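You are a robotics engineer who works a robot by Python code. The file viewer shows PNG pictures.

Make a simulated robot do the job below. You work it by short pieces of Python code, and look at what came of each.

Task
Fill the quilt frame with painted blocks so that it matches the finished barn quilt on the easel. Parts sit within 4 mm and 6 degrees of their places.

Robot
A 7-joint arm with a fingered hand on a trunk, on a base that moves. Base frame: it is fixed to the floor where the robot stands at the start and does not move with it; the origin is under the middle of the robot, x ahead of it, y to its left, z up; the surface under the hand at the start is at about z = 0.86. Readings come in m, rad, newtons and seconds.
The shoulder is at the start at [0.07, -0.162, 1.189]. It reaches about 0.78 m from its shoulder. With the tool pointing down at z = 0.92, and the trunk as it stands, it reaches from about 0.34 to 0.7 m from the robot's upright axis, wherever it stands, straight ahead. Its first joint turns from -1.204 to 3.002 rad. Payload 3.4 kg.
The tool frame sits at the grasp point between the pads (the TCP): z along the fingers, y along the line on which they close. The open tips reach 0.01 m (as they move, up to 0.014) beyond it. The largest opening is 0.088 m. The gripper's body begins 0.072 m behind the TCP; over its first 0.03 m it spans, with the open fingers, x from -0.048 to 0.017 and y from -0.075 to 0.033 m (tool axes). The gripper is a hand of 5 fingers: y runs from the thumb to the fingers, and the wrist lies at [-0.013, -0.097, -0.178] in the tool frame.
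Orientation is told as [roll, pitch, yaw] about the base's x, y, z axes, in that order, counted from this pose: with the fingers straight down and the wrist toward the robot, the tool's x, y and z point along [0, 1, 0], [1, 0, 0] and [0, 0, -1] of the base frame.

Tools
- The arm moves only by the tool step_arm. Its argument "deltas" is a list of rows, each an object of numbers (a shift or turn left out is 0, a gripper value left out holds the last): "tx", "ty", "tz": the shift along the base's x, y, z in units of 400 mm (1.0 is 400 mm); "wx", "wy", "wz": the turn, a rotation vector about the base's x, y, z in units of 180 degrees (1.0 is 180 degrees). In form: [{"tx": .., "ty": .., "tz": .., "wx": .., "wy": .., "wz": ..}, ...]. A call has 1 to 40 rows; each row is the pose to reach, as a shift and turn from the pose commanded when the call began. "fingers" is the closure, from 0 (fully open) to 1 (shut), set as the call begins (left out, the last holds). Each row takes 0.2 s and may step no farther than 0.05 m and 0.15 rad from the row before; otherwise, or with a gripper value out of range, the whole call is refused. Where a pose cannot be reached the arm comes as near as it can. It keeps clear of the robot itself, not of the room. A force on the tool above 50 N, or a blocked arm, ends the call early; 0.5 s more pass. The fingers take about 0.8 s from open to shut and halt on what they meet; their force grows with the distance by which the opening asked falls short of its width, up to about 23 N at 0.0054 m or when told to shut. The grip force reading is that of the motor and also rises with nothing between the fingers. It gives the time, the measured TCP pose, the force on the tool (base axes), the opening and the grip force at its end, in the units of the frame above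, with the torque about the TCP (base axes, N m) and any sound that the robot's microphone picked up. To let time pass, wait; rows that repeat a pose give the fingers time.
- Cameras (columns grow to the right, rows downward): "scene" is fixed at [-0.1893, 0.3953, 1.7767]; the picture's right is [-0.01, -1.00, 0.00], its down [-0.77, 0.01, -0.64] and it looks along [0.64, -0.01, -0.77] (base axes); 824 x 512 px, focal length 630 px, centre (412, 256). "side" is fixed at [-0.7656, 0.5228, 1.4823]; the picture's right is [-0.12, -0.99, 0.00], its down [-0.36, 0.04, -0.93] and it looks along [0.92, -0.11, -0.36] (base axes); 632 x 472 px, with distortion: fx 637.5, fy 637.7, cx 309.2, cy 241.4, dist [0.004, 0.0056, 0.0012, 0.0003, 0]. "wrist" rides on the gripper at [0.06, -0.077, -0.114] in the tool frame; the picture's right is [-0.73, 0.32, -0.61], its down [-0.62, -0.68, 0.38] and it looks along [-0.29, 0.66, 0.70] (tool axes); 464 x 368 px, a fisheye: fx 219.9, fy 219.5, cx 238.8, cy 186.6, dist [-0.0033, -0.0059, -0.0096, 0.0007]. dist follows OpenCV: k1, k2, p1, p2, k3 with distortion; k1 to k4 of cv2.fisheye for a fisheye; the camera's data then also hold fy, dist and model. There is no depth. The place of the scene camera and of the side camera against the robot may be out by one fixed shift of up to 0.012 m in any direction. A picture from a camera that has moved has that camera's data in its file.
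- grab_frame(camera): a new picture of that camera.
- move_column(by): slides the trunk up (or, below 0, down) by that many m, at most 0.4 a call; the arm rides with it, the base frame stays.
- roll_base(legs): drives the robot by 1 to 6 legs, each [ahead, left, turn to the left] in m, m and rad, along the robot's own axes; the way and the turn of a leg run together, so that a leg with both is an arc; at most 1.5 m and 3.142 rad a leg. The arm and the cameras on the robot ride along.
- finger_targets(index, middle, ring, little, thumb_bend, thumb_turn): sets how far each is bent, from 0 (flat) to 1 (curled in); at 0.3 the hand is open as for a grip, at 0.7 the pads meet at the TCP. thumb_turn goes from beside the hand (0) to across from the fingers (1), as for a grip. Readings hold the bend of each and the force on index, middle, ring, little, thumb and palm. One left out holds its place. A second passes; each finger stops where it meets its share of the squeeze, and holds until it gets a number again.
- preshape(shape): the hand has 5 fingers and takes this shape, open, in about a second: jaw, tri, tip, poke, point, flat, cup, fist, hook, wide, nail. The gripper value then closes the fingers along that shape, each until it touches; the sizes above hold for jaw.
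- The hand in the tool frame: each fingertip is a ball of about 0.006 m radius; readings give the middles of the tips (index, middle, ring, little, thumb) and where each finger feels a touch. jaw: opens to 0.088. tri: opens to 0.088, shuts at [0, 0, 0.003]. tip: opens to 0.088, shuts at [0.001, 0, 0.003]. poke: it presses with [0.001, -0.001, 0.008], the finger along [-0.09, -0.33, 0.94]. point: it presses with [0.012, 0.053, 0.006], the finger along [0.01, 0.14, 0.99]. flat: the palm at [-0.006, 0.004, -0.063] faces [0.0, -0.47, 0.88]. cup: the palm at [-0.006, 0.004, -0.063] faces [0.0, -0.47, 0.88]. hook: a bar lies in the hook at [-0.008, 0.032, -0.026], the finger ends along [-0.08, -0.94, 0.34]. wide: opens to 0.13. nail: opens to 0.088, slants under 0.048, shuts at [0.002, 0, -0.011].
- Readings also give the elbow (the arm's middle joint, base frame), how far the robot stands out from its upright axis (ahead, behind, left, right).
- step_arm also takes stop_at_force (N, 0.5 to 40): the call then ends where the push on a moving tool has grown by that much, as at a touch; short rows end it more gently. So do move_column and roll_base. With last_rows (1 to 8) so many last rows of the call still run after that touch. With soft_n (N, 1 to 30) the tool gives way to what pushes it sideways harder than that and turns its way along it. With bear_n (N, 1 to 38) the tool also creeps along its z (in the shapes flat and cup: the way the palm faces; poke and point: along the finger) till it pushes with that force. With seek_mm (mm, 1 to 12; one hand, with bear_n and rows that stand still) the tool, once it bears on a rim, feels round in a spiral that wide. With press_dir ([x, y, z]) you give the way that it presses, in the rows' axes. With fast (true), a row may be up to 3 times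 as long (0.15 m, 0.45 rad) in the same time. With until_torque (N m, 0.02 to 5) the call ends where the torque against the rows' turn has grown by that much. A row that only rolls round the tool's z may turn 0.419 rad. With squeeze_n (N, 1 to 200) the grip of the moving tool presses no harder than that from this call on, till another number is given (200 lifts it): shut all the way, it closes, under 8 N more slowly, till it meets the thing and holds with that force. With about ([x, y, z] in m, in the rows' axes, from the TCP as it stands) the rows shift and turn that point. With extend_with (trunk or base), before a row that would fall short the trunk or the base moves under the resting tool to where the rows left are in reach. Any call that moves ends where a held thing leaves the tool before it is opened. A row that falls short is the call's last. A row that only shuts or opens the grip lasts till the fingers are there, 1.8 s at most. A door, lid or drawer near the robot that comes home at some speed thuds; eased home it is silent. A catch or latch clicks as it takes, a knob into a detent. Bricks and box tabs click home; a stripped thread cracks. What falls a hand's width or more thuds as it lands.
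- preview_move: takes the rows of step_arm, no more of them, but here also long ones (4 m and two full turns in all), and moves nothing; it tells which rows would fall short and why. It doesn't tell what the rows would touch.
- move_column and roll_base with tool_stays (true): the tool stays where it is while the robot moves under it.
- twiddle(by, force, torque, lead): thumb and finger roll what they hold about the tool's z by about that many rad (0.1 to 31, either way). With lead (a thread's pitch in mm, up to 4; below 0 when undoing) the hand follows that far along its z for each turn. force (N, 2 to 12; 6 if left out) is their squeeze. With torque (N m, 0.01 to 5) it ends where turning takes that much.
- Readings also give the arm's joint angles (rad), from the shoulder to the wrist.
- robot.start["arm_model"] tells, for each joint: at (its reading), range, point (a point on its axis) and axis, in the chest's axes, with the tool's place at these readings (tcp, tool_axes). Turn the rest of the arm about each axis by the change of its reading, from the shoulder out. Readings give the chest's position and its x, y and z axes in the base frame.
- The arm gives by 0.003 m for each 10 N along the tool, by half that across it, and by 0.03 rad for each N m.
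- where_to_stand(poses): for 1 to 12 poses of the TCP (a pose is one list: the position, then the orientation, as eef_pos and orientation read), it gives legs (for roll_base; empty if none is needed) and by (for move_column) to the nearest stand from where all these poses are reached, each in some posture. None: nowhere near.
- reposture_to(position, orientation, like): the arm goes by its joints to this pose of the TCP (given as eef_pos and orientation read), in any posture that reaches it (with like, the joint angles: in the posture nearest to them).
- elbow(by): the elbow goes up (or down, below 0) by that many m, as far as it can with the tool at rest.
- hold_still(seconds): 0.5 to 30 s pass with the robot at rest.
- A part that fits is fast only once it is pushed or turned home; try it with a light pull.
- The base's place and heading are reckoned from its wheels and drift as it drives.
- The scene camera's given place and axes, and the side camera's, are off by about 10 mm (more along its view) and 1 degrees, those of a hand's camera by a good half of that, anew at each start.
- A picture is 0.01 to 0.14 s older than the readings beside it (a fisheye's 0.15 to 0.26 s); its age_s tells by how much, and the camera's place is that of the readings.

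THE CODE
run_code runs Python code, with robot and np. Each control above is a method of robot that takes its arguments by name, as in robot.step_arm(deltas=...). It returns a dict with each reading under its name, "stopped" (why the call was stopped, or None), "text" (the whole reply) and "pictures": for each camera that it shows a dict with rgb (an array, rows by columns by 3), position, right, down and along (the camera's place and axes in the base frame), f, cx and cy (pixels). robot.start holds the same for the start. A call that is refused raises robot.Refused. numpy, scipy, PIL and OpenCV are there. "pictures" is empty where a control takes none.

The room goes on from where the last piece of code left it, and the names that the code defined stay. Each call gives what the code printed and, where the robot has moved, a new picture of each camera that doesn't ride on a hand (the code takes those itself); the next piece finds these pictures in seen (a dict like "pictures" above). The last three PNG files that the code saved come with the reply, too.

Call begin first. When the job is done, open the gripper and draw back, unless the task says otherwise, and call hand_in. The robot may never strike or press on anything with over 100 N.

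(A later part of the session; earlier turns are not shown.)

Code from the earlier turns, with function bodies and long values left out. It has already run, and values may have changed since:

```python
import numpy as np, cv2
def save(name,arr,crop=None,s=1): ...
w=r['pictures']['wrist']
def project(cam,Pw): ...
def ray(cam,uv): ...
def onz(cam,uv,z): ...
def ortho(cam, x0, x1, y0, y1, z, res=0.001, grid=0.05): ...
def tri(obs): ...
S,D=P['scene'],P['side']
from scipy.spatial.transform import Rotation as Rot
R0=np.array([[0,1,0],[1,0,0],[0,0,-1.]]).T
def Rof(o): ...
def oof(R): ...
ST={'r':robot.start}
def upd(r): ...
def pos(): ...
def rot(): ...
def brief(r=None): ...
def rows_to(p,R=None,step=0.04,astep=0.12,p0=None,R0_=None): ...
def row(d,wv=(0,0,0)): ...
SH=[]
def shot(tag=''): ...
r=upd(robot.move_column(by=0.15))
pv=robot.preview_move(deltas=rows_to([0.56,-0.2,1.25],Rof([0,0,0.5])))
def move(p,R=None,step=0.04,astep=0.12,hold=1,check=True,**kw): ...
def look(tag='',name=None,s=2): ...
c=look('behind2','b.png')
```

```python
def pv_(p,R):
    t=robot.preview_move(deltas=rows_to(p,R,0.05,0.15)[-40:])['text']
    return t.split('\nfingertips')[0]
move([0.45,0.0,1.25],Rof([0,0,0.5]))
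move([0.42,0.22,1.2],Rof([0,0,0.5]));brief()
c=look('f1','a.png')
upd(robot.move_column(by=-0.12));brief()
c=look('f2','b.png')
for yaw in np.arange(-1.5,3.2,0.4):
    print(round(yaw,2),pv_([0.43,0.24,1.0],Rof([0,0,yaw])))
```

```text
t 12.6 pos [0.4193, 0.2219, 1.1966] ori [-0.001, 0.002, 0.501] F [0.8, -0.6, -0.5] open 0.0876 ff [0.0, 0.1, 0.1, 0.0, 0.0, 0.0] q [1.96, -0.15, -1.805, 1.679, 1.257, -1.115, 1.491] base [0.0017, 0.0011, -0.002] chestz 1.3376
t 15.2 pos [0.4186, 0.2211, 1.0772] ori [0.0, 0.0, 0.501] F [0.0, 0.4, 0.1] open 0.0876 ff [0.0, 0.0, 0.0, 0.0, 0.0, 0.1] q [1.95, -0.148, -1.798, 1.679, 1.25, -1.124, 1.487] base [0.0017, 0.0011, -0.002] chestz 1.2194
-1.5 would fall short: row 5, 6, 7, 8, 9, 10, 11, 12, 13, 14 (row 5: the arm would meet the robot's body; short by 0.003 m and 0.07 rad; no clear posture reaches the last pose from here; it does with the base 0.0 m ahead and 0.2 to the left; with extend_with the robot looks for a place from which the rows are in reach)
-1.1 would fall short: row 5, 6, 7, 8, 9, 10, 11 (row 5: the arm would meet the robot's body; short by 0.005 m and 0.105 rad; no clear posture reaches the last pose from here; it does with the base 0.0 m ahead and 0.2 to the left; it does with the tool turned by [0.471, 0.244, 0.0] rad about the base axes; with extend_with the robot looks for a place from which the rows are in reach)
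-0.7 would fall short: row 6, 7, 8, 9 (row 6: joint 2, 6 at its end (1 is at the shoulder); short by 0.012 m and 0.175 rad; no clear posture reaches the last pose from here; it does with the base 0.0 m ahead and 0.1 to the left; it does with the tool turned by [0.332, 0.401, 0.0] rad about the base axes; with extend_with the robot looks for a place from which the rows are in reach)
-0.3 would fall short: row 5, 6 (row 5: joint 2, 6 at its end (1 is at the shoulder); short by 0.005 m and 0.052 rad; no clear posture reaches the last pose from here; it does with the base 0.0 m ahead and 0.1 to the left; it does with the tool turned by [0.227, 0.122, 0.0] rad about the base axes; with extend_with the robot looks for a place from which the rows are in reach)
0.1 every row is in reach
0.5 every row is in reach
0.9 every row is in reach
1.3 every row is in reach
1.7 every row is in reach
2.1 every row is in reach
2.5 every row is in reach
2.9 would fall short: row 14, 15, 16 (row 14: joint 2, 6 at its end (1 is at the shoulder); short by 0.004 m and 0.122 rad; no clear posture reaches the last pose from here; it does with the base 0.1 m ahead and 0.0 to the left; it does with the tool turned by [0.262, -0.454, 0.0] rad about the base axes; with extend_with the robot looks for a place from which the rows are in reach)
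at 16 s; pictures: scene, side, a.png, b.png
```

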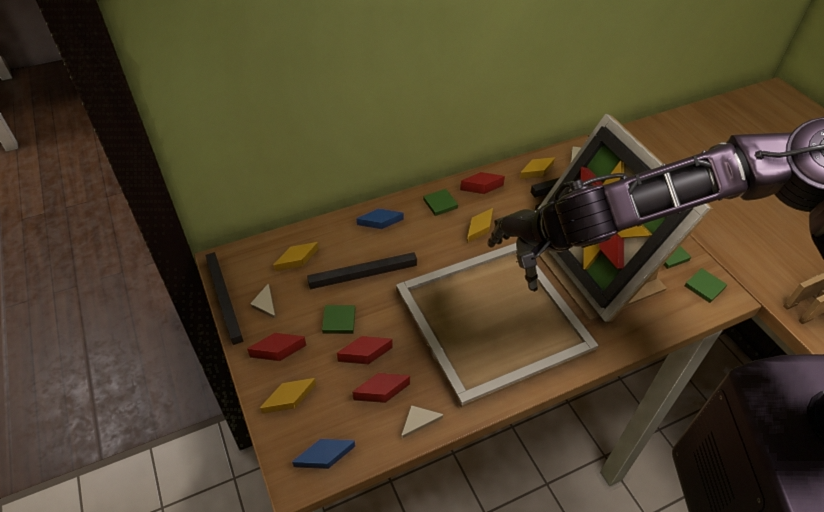

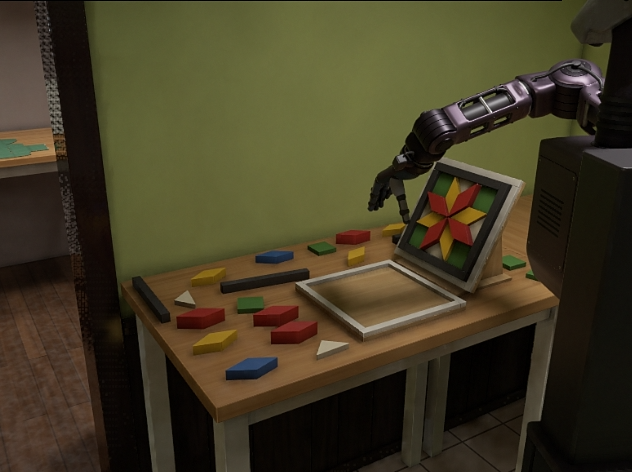

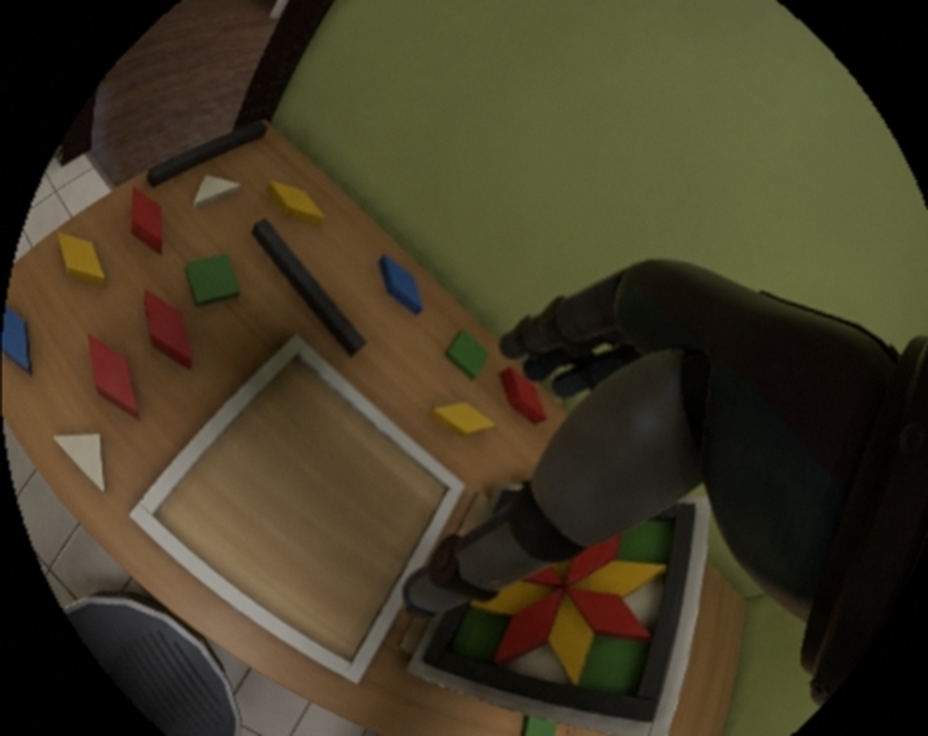

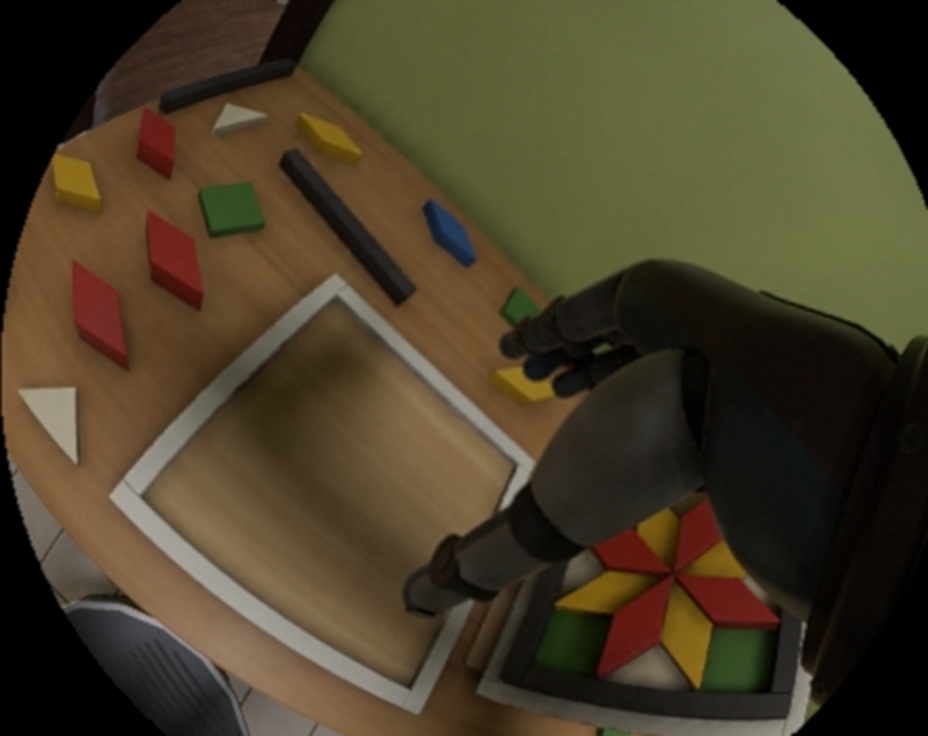

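```python
poses=[([0.40,0.30,1.05],[0,0,1.0]),([0.38,0.36,1.03],[0,0,1.5]),([0.38,0.40,1.02],[0,0,2.0]),([0.40,0.40,0.98],[0,0,1.3]),([0.43,0.30,0.96],[0,0,0.9]),([0.46,0.24,0.96],[0,0,0.3]),([0.48,0.30,1.02],[0,0,0.2])]
ims=[]
for p,o in poses:
    try:
        move(p,Rof(o));c=look('cal');brief();ims.append(c['rgb'])
    except RuntimeError as e: print(p,o,str(e)[:200])
def mosaic(ims,nc=2):
    ims=list(ims)
    while len(ims)%nc: ims.append(np.zeros_like(ims[0]))
    return np.vstack([np.hstack(ims[i:i+nc]) for i in range(0,len(ims),nc)])
save('a.png',mosaic(ims[:4]),None,1.4);save('b.png',mosaic(ims[4:]),None,1.4)
```

```text
t 17.8 pos [0.4002, 0.2991, 1.0496] ori [0.004, -0.001, 1.001] F [0.7, 0.2, -0.5] open 0.0876 ff [0.0, 0.0, 0.1, 0.0, 0.1, 0.1] q [1.618, -0.269, -1.602, 1.422, 1.166, -1.052, 0.822] base [0.0017, 0.0011, -0.002] chestz 1.2226
[0.38, 0.36, 1.03] [0, 0, 1.5] preview: would fall short: row 4, 5 (row 4: joint 2 at its end (1 is at the shoulder); short by 0.005 m and 0.035 rad; no clear posture reaches the last pose from here; it does with the base 0.071 m a
[0.38, 0.4, 1.02] [0, 0, 2.0] preview: would fall short: row 5, 6, 7, 8, 9 (row 5: joint 2 at its end (1 is at the shoulder); short by 0.014 m and 0.122 rad; no clear posture reaches the last pose from here; it does with the base 
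[0.4, 0.4, 0.98] [0, 0, 1.3] preview: would fall short: row 2, 3, 4 (row 2: joint 2 at its end (1 is at the shoulder); short by 0.01 m and 0.017 rad; no clear posture reaches the last pose from here; it does with the base 0.071 m
t 20.1 pos [0.4283, 0.3029, 0.9598] ori [-0.004, 0.005, 0.899] F [-1.2, -0.2, -0.4] open 0.0876 ff [0.0, 0.0, 0.0, 0.0, 0.1, 0.0] q [1.367, -0.311, -1.641, 1.241, 0.937, -1.021, 0.808] base [0.0017, 0.0011, -0.002] chestz 1.2219
t 22.1 pos [0.4612, 0.2391, 0.9617] ori [0.004, -0.004, 0.302] F [-0.4, 0.1, -0.2] open 0.0876 ff [0.0, 0.1, 0.1, 0.0, 0.0, 0.0] q [1.347, -0.229, -1.618, 1.384, 0.719, -1.389, 1.393] base [0.0017, 0.0011, -0.002] chestz 1.2219
[0.48, 0.3, 1.02] [0, 0, 0.2] preview: would fall short: row 3 (row 3: joint 2, 6 at its end (1 is at the shoulder); short by 0.028 m and 0.035 rad; no clear posture reaches the last pose from here; it does with the base 0.071 m a
Traceback (most recent call last):
  File "code8", line 12, in <module>
    save('a.png',mosaic(ims[:4]),None,1.4);save('b.png',mosaic(ims[4:]),None,1.4)
                                                        ~~~~~~^^^^^^^^^
  File "code8", line 11, in mosaic
    return np.vstack([np.hstack(ims[i:i+nc]) for i in range(0,len(ims),nc)])
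           ~~~~~~~~~^^^^^^^^^^^^^^^^^^^^^^^^^^^^^^^^^^^^^^^^^^^^^^^^^^^^^^^^
ValueError: need at least one array to concatenate
at 22 s; pictures: scene, side, a.png
```

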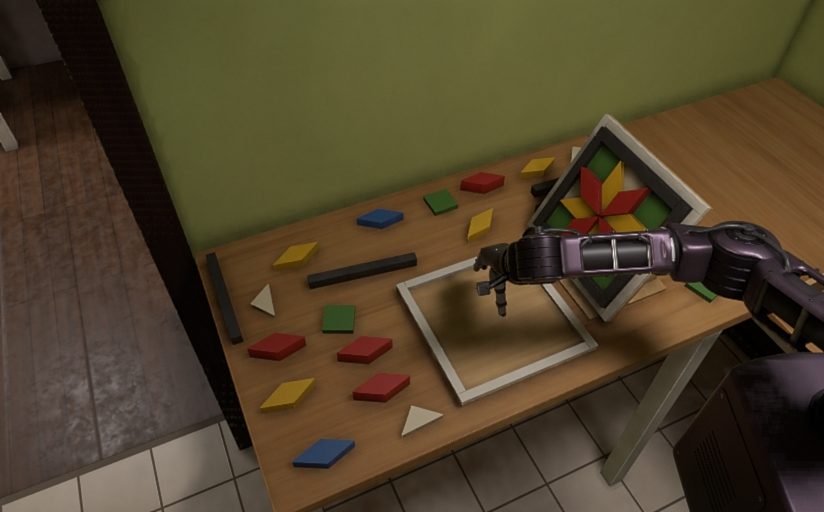

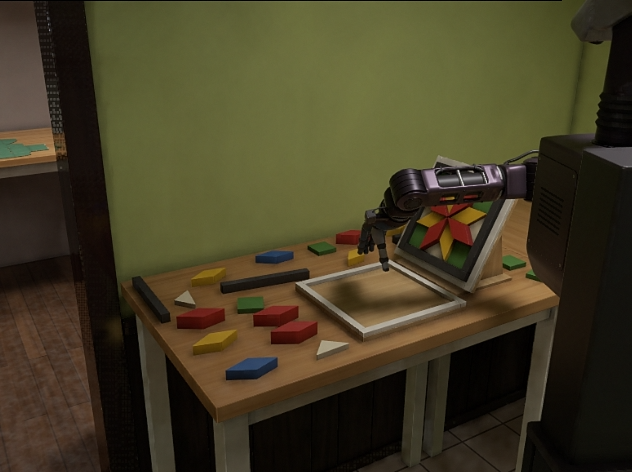

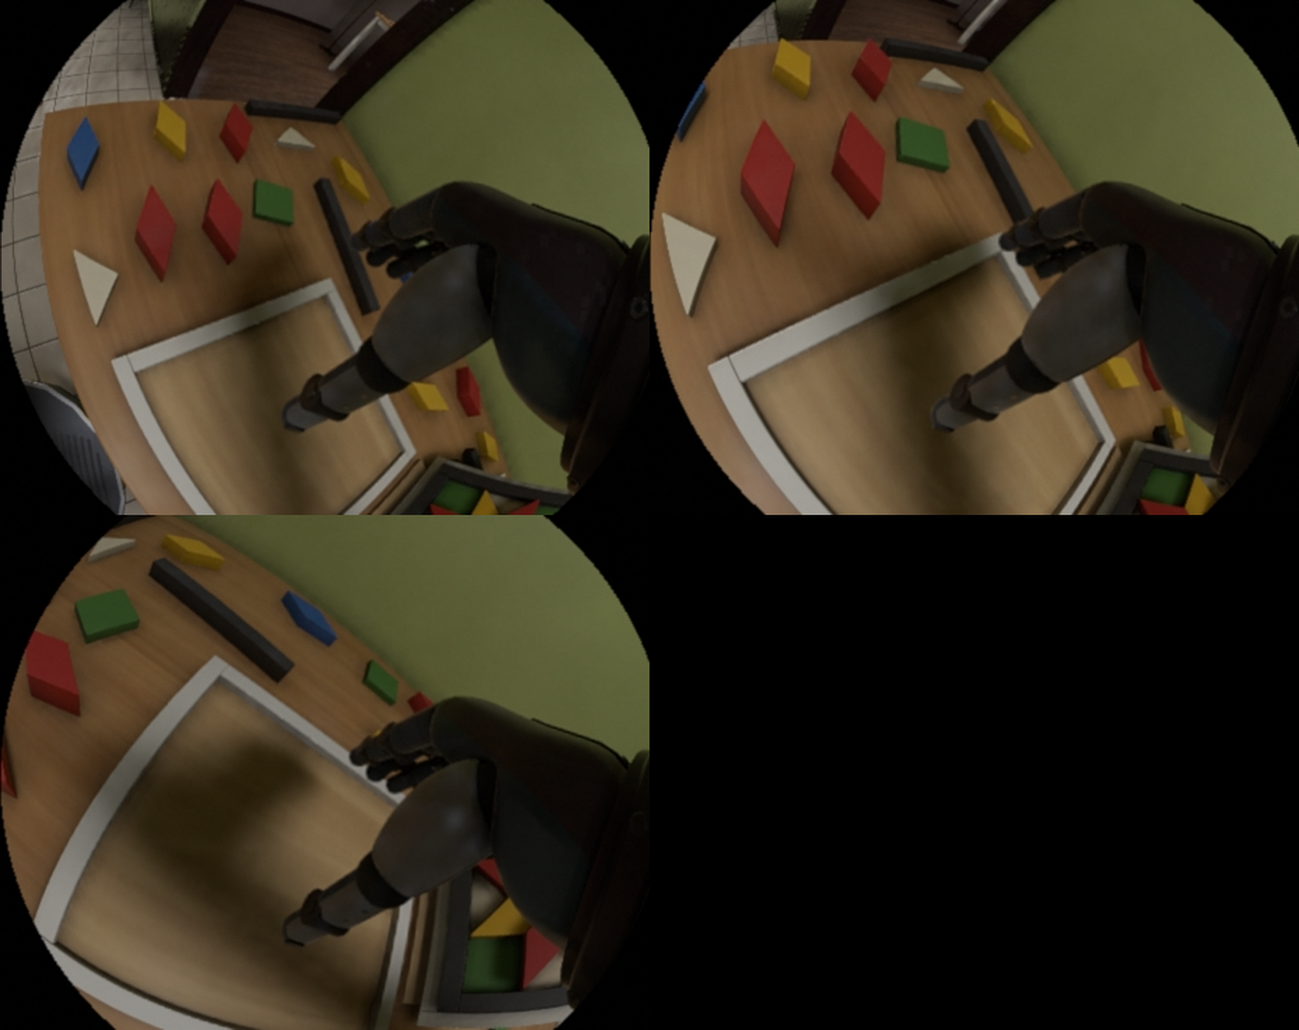

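```python
from scipy.optimize import least_squares
from scipy import ndimage as ndi
print(ST['r']['elbow'])
# nominal hand-eye from the given camera data
for c in SH:
    Rc=np.stack([c['right'],c['down'],c['along']],1)
    print(c['tag'],c['R'].T@(c['position']-c['tcp']),Rot.from_matrix(c['R'].T@Rc).as_rotvec())
stack=np.stack([c['rgb'].astype(float) for c in SH])
mx=stack.max(-1)
sat=(stack.max(-1)-stack.min(-1))
m=(np.median(sat,0)<16)
save('a.png',np.hstack([np.median(stack,0),np.repeat(m[...,None]*255,3,-1)]),None,1.5)
def hsv(rgb): return cv2.cvtColor(np.ascontiguousarray(rgb),cv2.COLOR_RGB2HSV_FULL).astype(float)
for nm,img,pts in [('scene',S['rgb'],[(277,345),(288,393),(338,317),(322,452),(420,418),(362,268),(350,420),(490,320),(430,345)]),('w',SH[5]['rgb'],[(110,165),(122,92),(194,143),(60,110),(66,203),(244,170),(100,230),(200,330),(150,228)])]:
    H=hsv(img)
    for u,v in pts: print(nm,(u,v),img[v,u],H[v,u])
```

```text
[0.356, -0.0645, 1.153]
start [ 0.0601 -0.0768 -0.1115] [-0.6867  0.7955  2.3743]
 [ 0.0589 -0.0766 -0.1124] [-0.6862  0.7954  2.3757]
behind1 [ 0.0592 -0.0765 -0.112 ] [-0.6872  0.7949  2.3753]
behind2 [ 0.0599 -0.0785 -0.1132] [-0.689   0.7943  2.3764]
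f1 [ 0.0608 -0.0788 -0.1123] [-0.6894  0.7965  2.3756]
f2 [ 0.0608 -0.0757 -0.1125] [-0.6891  0.7976  2.3733]
cal [ 0.0599 -0.0779 -0.1134] [-0.6877  0.7965  2.3767]
cal [ 0.0584 -0.0763 -0.1119] [-0.6859  0.7955  2.3774]
cal [ 0.0595 -0.0765 -0.1114] [-0.687   0.7948  2.374 ]
scene (277, 345) [100  29  24] [  3. 194. 100.]
scene (288, 393) [134  99  27] [ 29. 204. 134.]
scene (338, 317) [53 74 35] [ 66. 134.  74.]
scene (322, 452) [47 64 89] [153. 120.  89.]
scene (420, 418) [157 143 119] [ 27.  62. 157.]
scene (362, 268) [35 32 28] [24. 51. 35.]
scene (350, 420) [109  75  44] [ 20. 152. 109.]
scene (490, 320) [143 113  75] [ 24. 121. 143.]
scene (430, 345) [150 140 124] [ 26.  44. 150.]
w (110, 165) [90 65 38] [ 22. 147.  90.]
w (122, 92) [57 73 32] [ 59. 143.  73.]
w (194, 143) [20 17 11] [ 28. 115.  20.]
w (60, 110) [112  79  46] [ 21. 150. 112.]
w (66, 203) [107  78  49] [ 21. 138. 107.]
w (244, 170) [115  86  51] [ 23. 142. 115.]
w (100, 230) [107  87  59] [ 25. 114. 107.]
w (200, 330) [104  84  58] [ 24. 113. 104.]
w (150, 228) [68 54 32] [ 26. 135.  68.]
at 22 s; pictures: a.png
```

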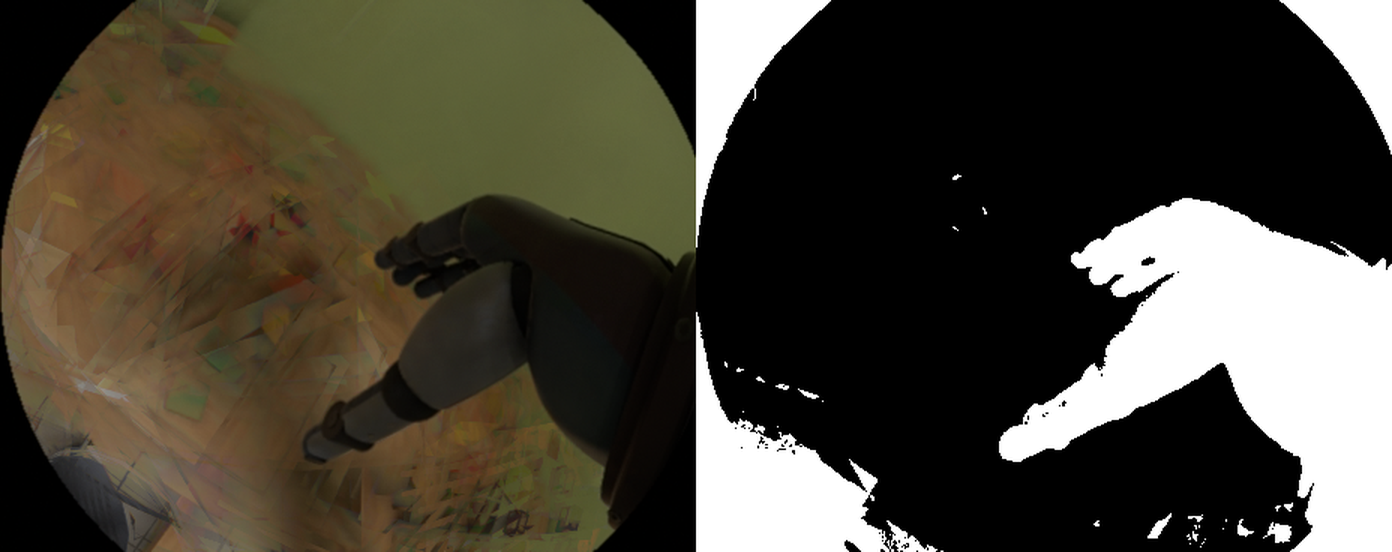

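```python
yy,xx=np.mgrid[0:368,0:464]
lab,n=ndi.label(m); handm=(lab==lab[250,380])&(xx>195)&~((yy>330)&(xx<395))
circ=np.hypot(xx-238.8,yy-186.6)<232
JAWMASK=ndi.binary_dilation(ndi.binary_fill_holes(handm),iterations=4)|~circ
def seg(rgb):
    H=hsv(cv2.GaussianBlur(np.ascontiguousarray(rgb),(0,0),0.6));h,s,v=H[...,0],H[...,1],H[...,2]
    return {'r':((h<10)|(h>240))&(s>120)&(v>25),'y':(h>=25)&(h<40)&(s>178)&(v>50),'g':(h>54)&(h<110)&(s>95)&(v>25),'b':(h>135)&(h<175)&(s>80)&(v>30)}
init={'r1':(0.375,0.618),'r2':(0.368,0.469),'r3':(0.298,0.44),'r4':(0.768,0.238),'y1':(0.285,0.59),'y2':(0.573,0.607),'y3':(0.65,0.252),'y4':(0.814,0.115),'g1':(0.43,0.518),'g2':(0.712,0.329),'g3':(0.497,-0.145),'b1':(0.188,0.523),'b2':(0.668,0.45)}
def blobs(c):
    out=[]
    for k,mm in seg(c['rgb']).items():
        lab,n=ndi.label(mm)
        for i in range(1,n+1):
            b=lab==i;a=b.sum()
            if a<40 or a>4000: continue
            if c.get('model')=='fisheye' and (b&JAWMASK).sum()>0: continue
            out.append((k,np.array([xx_[b].mean() for xx_ in np.meshgrid(np.arange(b.shape[1]),np.arange(b.shape[0]))]),a))
    return out
cams=[dict(S),dict(D)]+SH
obs=[]
Sb=blobs(S)
for nm,(x,y) in init.items():
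    for ci,c in enumerate(cams):
        if 'bl' not in c: c['bl']=blobs(c)
        if ci==0: p=np.array([x,y,0.86])
        else: p=np.array([x,y,0.86])
        uv=project(c,p)
        cand=[(np.linalg.norm(b[1]-uv),b[1]) for b in c['bl'] if b[0]==nm[0]]
        if cand:
            d,q=min(cand,key=lambda t:t[0])
            if d<28: obs.append((nm,ci,q))
names=list(init)
def corr(c,x):
    Rc=np.stack([c['right'],c['down'],c['along']],1)
    R2=Rc@Rot.from_rotvec(x[3:6]).as_matrix()
    d=dict(c);d['position']=c['position']+Rc@x[:3];d['right'],d['down'],d['along']=R2.T
    return d
def res(x):
    pts=x[18:].reshape(-1,3)
    cc=[corr(c,x[0:6] if i==0 else x[6:12] if i==1 else x[12:18]) for i,c in enumerate(cams)]
    r=[project(cc[ci],pts[names.index(nm)])-q for nm,ci,q in obs]
    pri=x[:18]/np.array([.015]*3+[.02]*3+[.015]*3+[.02]*3+[.006]*3+[.01]*3)
    return np.concatenate(r+[pri,(pts[:,2]-0.868)/0.01])
x0=np.concatenate([np.zeros(18)]+[[*init[n],0.868] for n in names])
sol=least_squares(res,x0,loss='soft_l1',f_scale=1.0)
print(len(obs),sol.x[:18].reshape(3,6));r_=res(sol.x)[:2*len(obs)].reshape(-1,2)
print(np.median(np.abs(r_)),[(o[0],o[1],np.round(e,1)) for o,e in zip(obs,r_) if np.abs(e).max()>2.5])
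for n,p in zip(names,sol.x[18:].reshape(-1,3)): print(n,p)
X0=sol.x.copy()
```

```text
79 [[ 0.0113 -0.0055 -0.0124  0.0291  0.0066 -0.0055]
 [ 0.0005 -0.0046  0.0068  0.0009 -0.0011 -0.0024]
 [-0.0008  0.0031  0.0062 -0.0009 -0.0035  0.0018]]
0.24967193539950117 [('r2', 1, array([-9.2, -8. ])), ('r3', 1, array([9.1, 7.1])), ('y4', 2, array([6.2, 3.8])), ('y4', 4, array([ 20.5, -16.8]))]
r1 [0.4075 0.6035 0.871 ]
r2 [0.4014 0.4522 0.8686]
r3 [0.3267 0.4218 0.8733]
r4 [0.8263 0.2136 0.8709]
y1 [0.3161 0.573  0.866 ]
y2 [0.6185 0.5942 0.8666]
y3 [0.7019 0.2292 0.8651]
y4 [0.8626 0.0937 0.8753]
g1 [0.47   0.5014 0.8644]
g2 [0.7727 0.3059 0.8646]
g3 [ 0.5464 -0.1857  0.8645]
b1 [0.2155 0.5051 0.8711]
b2 [0.7214 0.4328 0.8669]
at 22 s; pictures: none, as the robot has not moved
```

```python
CAL={'scene':X0[0:6].copy(),'side':X0[6:12].copy(),'wrist':X0[12:18].copy()}
Sc=corr(S,CAL['scene'])
save('a.png',ortho(Sc,0.1,0.95,-0.3,0.8,0.872,0.001))
save('b.png',ortho(corr(SH[3],CAL['wrist']),0.4,1.0,-0.3,0.3,0.868,0.0007))
```

```text
at 22 s; pictures: a.png, b.png
```

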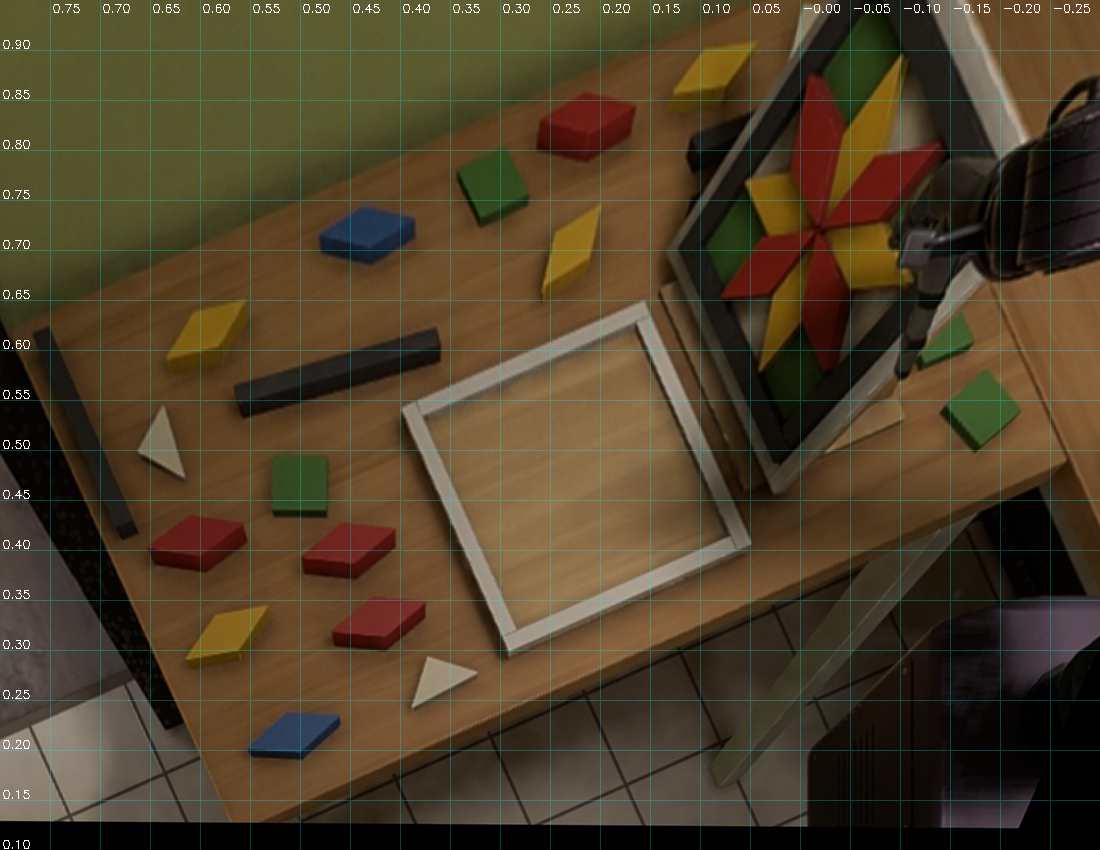

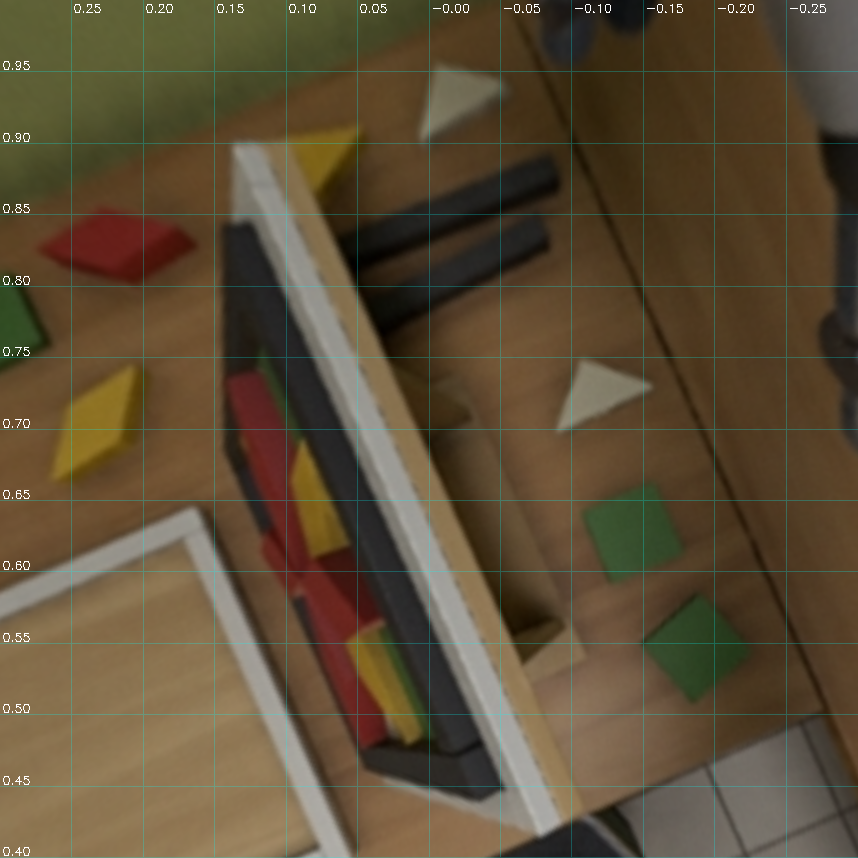

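```python
src=r'''
import numpy as np, cv2
from scipy.spatial.transform import Rotation as Rot
C8,S8=np.cos(np.pi/8),np.sin(np.pi/8)
def rz(t): c,s=np.cos(t),np.sin(t); return np.array([[c,-s,0],[s,c,0],[0,0,1.]])
def poly(kind,p):
    if kind in 'ryb':
        a=p['a_d'];return np.array([[a*C8,0],[0,a*S8],[-a*C8,0],[0,-a*S8]])
    if kind=='g':
        h=p['a_g']/2;return np.array([[h,h],[-h,h],[-h,-h],[h,-h]])
    if kind=='t':
        h=p['a_t']/np.sqrt(2);return np.array([[2*h/3,0],[-h/3,h],[-h/3,-h]])
    if kind=='k':
        l,w=p['L_k']/2,p['W_k']/2;return np.array([[l,w],[-l,w],[-l,-w],[l,-w]])
def verts(nm,p):
    # top vertices first, then the bottom ones
    if nm in('Fo','Fi'):
        h=p['Ho'] if nm=='Fo' else p['Hi'];q=np.array([[h,h],[-h,h],[-h,-h],[h,-h]])
        V=np.vstack([np.c_[q,np.full(4,p['zf']+p['h_F'])],np.c_[q,np.full(4,p['zf'])]])
        return V@rz(p['F.t']).T+[p['F.x'],p['F.y'],0]
    k=nm[0];q=poly(k,p);n=len(q)
    V=np.vstack([np.c_[q,np.full(n,p['h_'+k])],np.c_[q,np.zeros(n)]])
    if nm+'.rx' in p:   # free in 6 dof
        R=rz(p[nm+'.t'])@Rot.from_rotvec([p[nm+'.rx'],p[nm+'.ry'],0]).as_matrix()
        V=V@R.T+[p[nm+'.x'],p[nm+'.y'],p[nm+'.z']]
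    else:
        V=V@rz(p[nm+'.t']).T+[p[nm+'.x'],p[nm+'.y'],p['zf'] if p.get(nm+'.in') else p['zt']]
    if p.get(nm+'.easel'):
        V=(V-[0,0,p['zt']])@easelR(p).T+[p['E.x'],p['E.y'],p['E.z']]
    return V
def easelR(p):
    return rz(p['E.t'])@Rot.from_rotvec([0,-p['E.tilt'],0]).as_matrix()
def halfspaces(V):
    n=len(V)//2;T,B=V[:n],V[n:];up=T[0]-B[0];up/=np.linalg.norm(up)
    N=[up,-up];P=[T[0],B[0]]
    for i in range(n):
        e=T[(i+1)%n]-T[i];o=np.cross(e,up);N.append(o/np.linalg.norm(o));P.append(T[i])
    N=np.array(N);return N,np.einsum('ij,ij->i',N,np.array(P))
def box(c,R,h):
    q=np.array([[1,1],[-1,1],[-1,-1],[1,-1]])*h[:2]
    return np.vstack([np.c_[q,np.full(4,h[2])],np.c_[q,np.full(4,-h[2])]])@R.T+c
def rims(p):
    out=[];m=(p['Ho']+p['Hi'])/2;w=(p['Ho']-p['Hi'])/2
    for k in range(4):
        R=rz(p['F.t']+k*np.pi/2)
        out.append(box(R@[m,0,0]+[p['F.x'],p['F.y'],p['zf']+p['h_F']/2],R,np.array([w,p['Ho'],p['h_F']/2])))
    return out
def hidden(o,Pts,hs,grow=0.0):
    N,d=hs;D=Pts-o
    a=N@o-d-grow;b=D@N.T
    with np.errstate(divide='ignore',invalid='ignore'): t=-a/b
    t0=np.where(b<0,t,-np.inf).max(1);t1=np.where(b>0,t,np.inf).min(1)
    L=np.linalg.norm(D,axis=1)
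    return (np.minimum(t1,1-0.0008/L)>np.maximum(t0,0)+0.0003/L)
def edges(nm,V,o):
    # (i,j,kind): kind 0 = outline, 1 = crease
    n=len(V)//2;N,d=halfspaces(V);vis=(N@o-d)>0;sv=vis[2:]
    dist=np.linalg.norm(o-V.mean(0));wid=np.abs(N@o-d)[2:]/dist*np.linalg.norm(V[0]-V[n])/dist
    if nm=='Fi': sv=~sv
    E=[]
    for i in range(n):
        j=(i+1)%n
        E.append((i,j,1 if sv[i] else 0,wid[i]))
        if sv[i]: E.append((n+i,n+j,0,wid[i]))
        if nm[0]!='F':
            if sv[i]!=sv[i-1]: E.append((i,n+i,0,1))
    return E
'''
exec(src);open('geo.py','w').write(src)
prm=dict(zt=0.86,zf=0.866,h_F=0.010,Ho=0.131,Hi=0.116,a_d=0.055,a_g=0.055,a_t=0.055,L_k=0.205,W_k=0.018,h_r=0.022,h_y=0.016,h_b=0.016,h_g=0.010,h_t=0.008,h_k=0.018)
def A(px,py): return np.array([0.95-py*0.001,0.8-px*0.001])
def B(px,py): return np.array([1.0-py*0.0007,0.3-px*0.0007])
def setp(nm,c,t): prm[nm+'.x'],prm[nm+'.y'],prm[nm+'.t']=float(c[0]),float(c[1]),float(t)
def ang(v): return np.arctan2(v[1],v[0])
bl=dict(zip(names,X0[18:].reshape(-1,3)))
for nm,(a,b) in dict(r1=((151,549),(247,527)),r2=((303,557),(396,528)),r3=((332,629),(425,601)),r4=((538,136),(636,106)),y1=((186,660),(268,605)),y2=((167,359),(247,300)),y3=((541,290),(600,205)),y4=((671,96),(754,42)),b1=((248,749),(340,716)),b2=((320,234),(415,215))).items():
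    setp(nm,bl[nm][:2],ang(A(*a)-A(*b)))
setp('g1',bl['g1'],0);setp('g2',bl['g2'],ang(A(457,168)-A(507,146)));setp('g3',bl['g3'],ang(B(643,645)-B(700,594)))
setp('g4',B(633,533),ang(B(582,512)-B(655,483)))
def sett(nm,apex,a,b): c=(apex+a+b)/3;setp(nm,c,ang(apex-(a+b)/2))
sett('t1',A(427,657),A(412,708),A(478,673));sett('t2',A(137,452),A(163,406),A(185,478));sett('t3',B(581,359),B(556,433),B(654,387));sett('t4',B(437,63),B(419,138),B(508,87))
def setk(nm,a,b): setp(nm,(a+b)/2,ang(a-b))
setk('k1',A(238,398),A(438,340));setk('k2',A(42,333),A(128,528))
a=B(556,168);d_=B(340,245)-a;d_/=np.linalg.norm(d_);setk('k3',a,a+0.205*d_)
a=B(545,228);d_=B(380,308)-a;d_/=np.linalg.norm(d_);setk('k4',a,a+0.205*d_)
cs=[A(402,407),A(646,301),A(751,543),A(507,653)];setp('F',np.mean(cs,0),ang(cs[0]+cs[1]-cs[2]-cs[3]))
OBJ=['Fo','Fi']+[k+str(i) for k in 'rygtk' for i in range(1,5)]+['b1','b2']
Dc=corr(D,CAL['side']);wc=lambda c:corr(c,CAL['wrist'])
E1=tri([(Sc,(607,114.5)),(Dc,(439,155.5)),(wc(SH[1]),(245,118))]);E2=tri([(Sc,(528,224)),(Dc,(394.5,251))]);E3=tri([(Sc,(602.5,317)),(Dc,(470,290)),(wc(SH[1]),(126,261))]);E4=tri([(Sc,(706,208)),(Dc,(520,180)),(wc(SH[1]),(247,262))])
for e in(E1,E2,E3,E4): print(e)
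print(prm['F.x'],prm['F.y'],prm['F.t'])
```

```text
(array([0.7404, 0.0193, 1.111 ]), [array([-0. , -0.6]), array([-0.1, -0.1]), array([-0.4,  0.7])])
(array([0.688 , 0.1336, 0.882 ]), [array([0.4, 0.1]), array([-0.3,  0. ])])
(array([0.4572, 0.0261, 0.8791]), [array([3.3, 1.7]), array([-2.4, -0.4]), array([ 0.1, -0.6])])
(array([ 0.4988, -0.0835,  1.1127]), [array([ 1.2, -0.4]), array([ 0.3, -0.1]), array([-1.6, -0.8])])
0.4739999999999999 0.22350000000000003 0.4063747313176457
at 22 s; pictures: none, as the robot has not moved
```

```python
ec=(E1[0]+E2[0]+E3[0]+E4[0])/4
ex=(E1[0]+E4[0]-E2[0]-E3[0]);ex/=np.linalg.norm(ex)
ey=(E1[0]+E2[0]-E3[0]-E4[0]);ey-=ex*(ex@ey);ey/=np.linalg.norm(ey);ez=np.cross(ex,ey)
print(ec,ex,ey,ez)
ER=np.stack([ex,ey,ez],1)
EASEL=box(ec-0.003*ez,ER,np.array([0.135,0.135,0.022]))
def prep(c):
    if 'lab' not in c:
        im=np.ascontiguousarray(c['rgb']).astype(np.float32)
        c['lab']=im
    return c['lab']
def camof(c,p):
    k=c.get('cam','wrist')
    x=np.array([p[k+'.%d'%i] for i in range(6)])
    Rc=np.stack([c['right'],c['down'],c['along']],1);o=c['position']
    if 'id' in c and ('c%d.0'%c['id']) in p:
        e=np.array([p['c%d.%d'%(c['id'],i)] for i in range(6)])
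        o=o+e[:3];Rc=Rot.from_rotvec(e[3:]).as_matrix()@Rc
    o=o+Rc@x[:3];Rc=Rc@Rot.from_rotvec(x[3:]).as_matrix()
    s=c.get('stand',0)
    if s and k=='wrist':
        Rs,ts=standT(s,p);o=Rs@o+ts;Rc=Rs@Rc
    d={a:c[a] for a in('f','cx','cy','fy','dist','model','rgb') if a in c}
    d['position']=o;d['right'],d['down'],d['along']=Rc.T
    return d
def standT(s,p):
    if not s: return np.eye(3),np.zeros(3)
    e=np.array([p['s%d.%d'%(s,i)] for i in range(6)]);c0=np.array([0.47,0.22,0.87])
    Rs=Rot.from_rotvec(e[3:]).as_matrix()
    return Rs,c0-Rs@c0+e[:3]
def samp(im,uv):
    sh=uv.shape[:-1];u=uv.reshape(-1,2).astype(np.float32)
    out=np.stack([ndi.map_coordinates(im[...,k],[u[:,1],u[:,0]],order=1,mode='nearest') for k in range(3)],-1)
    return out.reshape(sh+(3,))
def measure(c,p,objs,rng=3.0,allobj=None,spacing=3.0,minc=5):
    cam=camof(c,p);o=cam['position'];im=prep(c);Hh,Ww=im.shape[:2]
    allobj=allobj or OBJ
    HS={n:halfspaces(verts(n,p)) for n in allobj if n[0]!='F'}
    occ=[(n,h,0.0) for n,h in HS.items()]+[('rim',halfspaces(v),0.0) for v in rims(p)]
    if not c.get('noeasel'): occ.append(('E',halfspaces(EASEL),0.004))
    mask=c.get('mask',JAWMASK if cam.get('model')=='fisheye' else None)
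    out=[]
    ss=np.arange(-rng-1,rng+1.01,0.25)
    for nm in objs:
        V=verts(nm,p);uvV=project(cam,V)
        I=[];J=[];T=[];K=[];Wd=[]
        for i,j,kind,wid in edges(nm,V,o):
            L=np.linalg.norm(uvV[i]-uvV[j])
            if L<4 or L>1500: continue
            wpx=wid*cam['f']
            if kind==1 and wpx<2.5: continue
            n=int(min(max(1,(L-4)/spacing),40));mg=min(0.5,2.5/L)
            t=np.linspace(mg,1-mg,n) if n>1 else np.array([0.5])
            I+=[i]*n;J+=[j]*n;T+=list(t);K+=[kind]*n;Wd+=[wpx]*n
        if not I: continue
        I,J,T,K,Wd=map(np.array,(I,J,T,K,Wd))
        Pts=V[I]*(1-T[:,None])+V[J]*T[:,None]
        uv=project(cam,Pts);tg=project(cam,Pts+1e-3*(V[J]-V[I]))-uv;tg/=np.linalg.norm(tg,axis=1,keepdims=True)+1e-15
        nr=np.c_[tg[:,1],-tg[:,0]]
        ok=(uv[:,0]>4)&(uv[:,0]<Ww-5)&(uv[:,1]>4)&(uv[:,1]<Hh-5)
        if mask is not None: ok&=~mask[np.clip(uv[:,1].round().astype(int),0,Hh-1),np.clip(uv[:,0].round().astype(int),0,Ww-1)]
        if not ok.any(): continue
        for n2,h,g in occ:
            if n2!=nm: ok&=~hidden(o,Pts,h,g)
        if not ok.any(): continue
        I,J,T,K,Wd,uv,tg,nr=[a[ok] for a in(I,J,T,K,Wd,uv,tg,nr)]
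        pr=sum(samp(im,uv[:,None]+ss[None,:,None]*nr[:,None]+d*tg[:,None]) for d in(-1,0,1))/3
        g=ndi.gaussian_filter1d(pr,2.4,axis=1,order=1,mode='nearest')*4
        gl=g.mean(-1,keepdims=True);G=np.sqrt((gl[...,0]**2)*2+((g-gl)**2).sum(-1)*2)
        pk=(G[:,1:-1]>=G[:,:-2])&(G[:,1:-1]>G[:,2:])&(np.abs(ss[1:-1])<=rng)
        sc=np.where(pk,G[:,1:-1]*np.exp(-0.5*(ss[1:-1]/(0.6*rng))**2),0)
        b=sc.argmax(1)+1;ar=np.arange(len(b));g0,gm,gp=G[ar,b],G[ar,b-1],G[ar,b+1]
        s=ss[b]+0.25*0.5*(gm-gp)/np.minimum(gm-2*g0+gp,-1e-9)
        ok=(sc.max(1)>0)&(g0>minc)
        wt=np.minimum(g0/20,1)*np.where((Wd<2.0)&(Wd>0.3)&(I<len(V)//2)==(J<len(V)//2),1,1)
        wt=wt*np.where((Wd<2.0)&(Wd>0.4)&(np.abs(I-J)!=len(V)//2),0.4,1)
        if ok.any(): out.append(dict(nm=nm,I=I[ok],J=J[ok],T=T[ok],K=K[ok],q=(uv+s[:,None]*nr)[ok],n=nr[ok],w=wt[ok],s=s[ok],ntot=len(ok)))
    return out
def resid(c,p,ms,cam=None,Vs=None):
    if not ms: return np.zeros(0)
    cam=cam or camof(c,p)
    Pts=[]
    for m_ in ms:
        V=Vs[m_['nm']] if Vs else verts(m_['nm'],p)
        Pts.append(V[m_['I']]*(1-m_['T'][:,None])+V[m_['J']]*m_['T'][:,None])
    uv=project(cam,np.vstack(Pts))
    return np.einsum('ij,ij->i',uv-np.vstack([m_['q'] for m_ in ms]),np.vstack([m_['n'] for m_ in ms]))
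def fit(cs,p,objs,free,priors={},rngs=(5,3,2,1.5),allobj=None,verbose=True,sig=0.6,inner=3):
    # priors: name -> (mean, sigma)
    for rng in rngs:
        MS=[measure(c,p,c.get('only',objs) if 'only' in c else objs,rng,allobj) for c in cs]
        W=np.concatenate([m_['w'] for ms in MS for m_ in ms]+[np.zeros(0)])
        if len(W)<5: print('no edges');return None
        used={m_['nm'] for ms in MS for m_ in ms}
        def allres(p):
            Vs={n:verts(n,p) for n in used}
            return np.concatenate([resid(c,p,ms,None,Vs) for c,ms in zip(cs,MS)])
        r0=allres(p);Jm=np.zeros((len(r0),len(free)))
        for i,k in enumerate(free):
            v=p[k];p[k]=v+1e-5;Jm[:,i]=(allres(p)-r0)/1e-5;p[k]=v
        ps=np.array([1/priors[k][1] if k in priors else 1/0.05 for k in free])
        pm=np.array([priors[k][0]-p[k] if k in priors else 0 for k in free])
        dx=np.zeros(len(free))
        for it in range(8):
            r=r0+Jm@dx;cs_=max(0.35,rng*0.25)
            w_=W**2/(1+(r/cs_)**2)/sig**2
            Hm=Jm.T@(Jm*w_[:,None])+np.diag(ps**2)
            dx=np.linalg.solve(Hm,-Jm.T@(w_*r0)+ps**2*pm)
        for i,k in enumerate(free): p[k]+=dx[i]
        r=r0+Jm@dx
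        if verbose: print('rng',rng,'n',len(r),'med',np.round(np.median(np.abs(r)),3),'in1',np.round((np.abs(r)<0.7).mean(),2))
    return dict(MS=MS,sd=dict(zip(free,np.sqrt(np.diag(np.linalg.inv(Hm))))),med=np.median(np.abs(r)),n=len(r),inl=(np.abs(r)<0.7).mean())
def overlay(c,p,objs,s=2,crop=None,ms=None):
    cam=camof(c,p);im=cv2.resize(np.ascontiguousarray(c['rgb']),None,fx=s,fy=s,interpolation=cv2.INTER_CUBIC)
    im=(255*(im/255.)**0.75).astype(np.uint8)
    for nm in objs:
        V=verts(nm,p)
        for i,j,k,_ in edges(nm,V,cam['position']):
            t=np.linspace(0,1,12)[:,None];uv=project(cam,V[i]*(1-t)+V[j]*t)
            if np.abs(uv).max()>2000: continue
            cv2.polylines(im,[np.round(((uv+0.5)*s-0.5)*16).astype(np.int32)],False,(0,255,255),1,cv2.LINE_AA,4)
    if crop: im=im[int(crop[1]*s):int(crop[3]*s),int(crop[0]*s):int(crop[2]*s)]
    return im
for k in CAL:
    for i in range(6): prm[k+'.%d'%i]=CAL[k][i]
S2=dict(seen['scene']);
cS=dict(S,cam='scene');cD=dict(D,cam='side')
mk=np.zeros((512,824),bool);mk[140:280,630:]=True;cS['mask']=mk
mk=np.zeros((472,632),bool);mk[:,520:]=True;mk[:215,465:]=True;cD['mask']=mk
for i,c in enumerate(SH): c['id']=i
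save('a.png',overlay(cS,prm,OBJ,2,(190,110,760,490)))
save('b.png',overlay(SH[5],prm,OBJ,2.5))
```

```text
[0.5961 0.0239 0.9962] [ 0.18   -0.4286  0.8854] [0.915  0.4033 0.0092] [-0.361   0.8085  0.4647]
at 22 s; pictures: a.png, b.png
```

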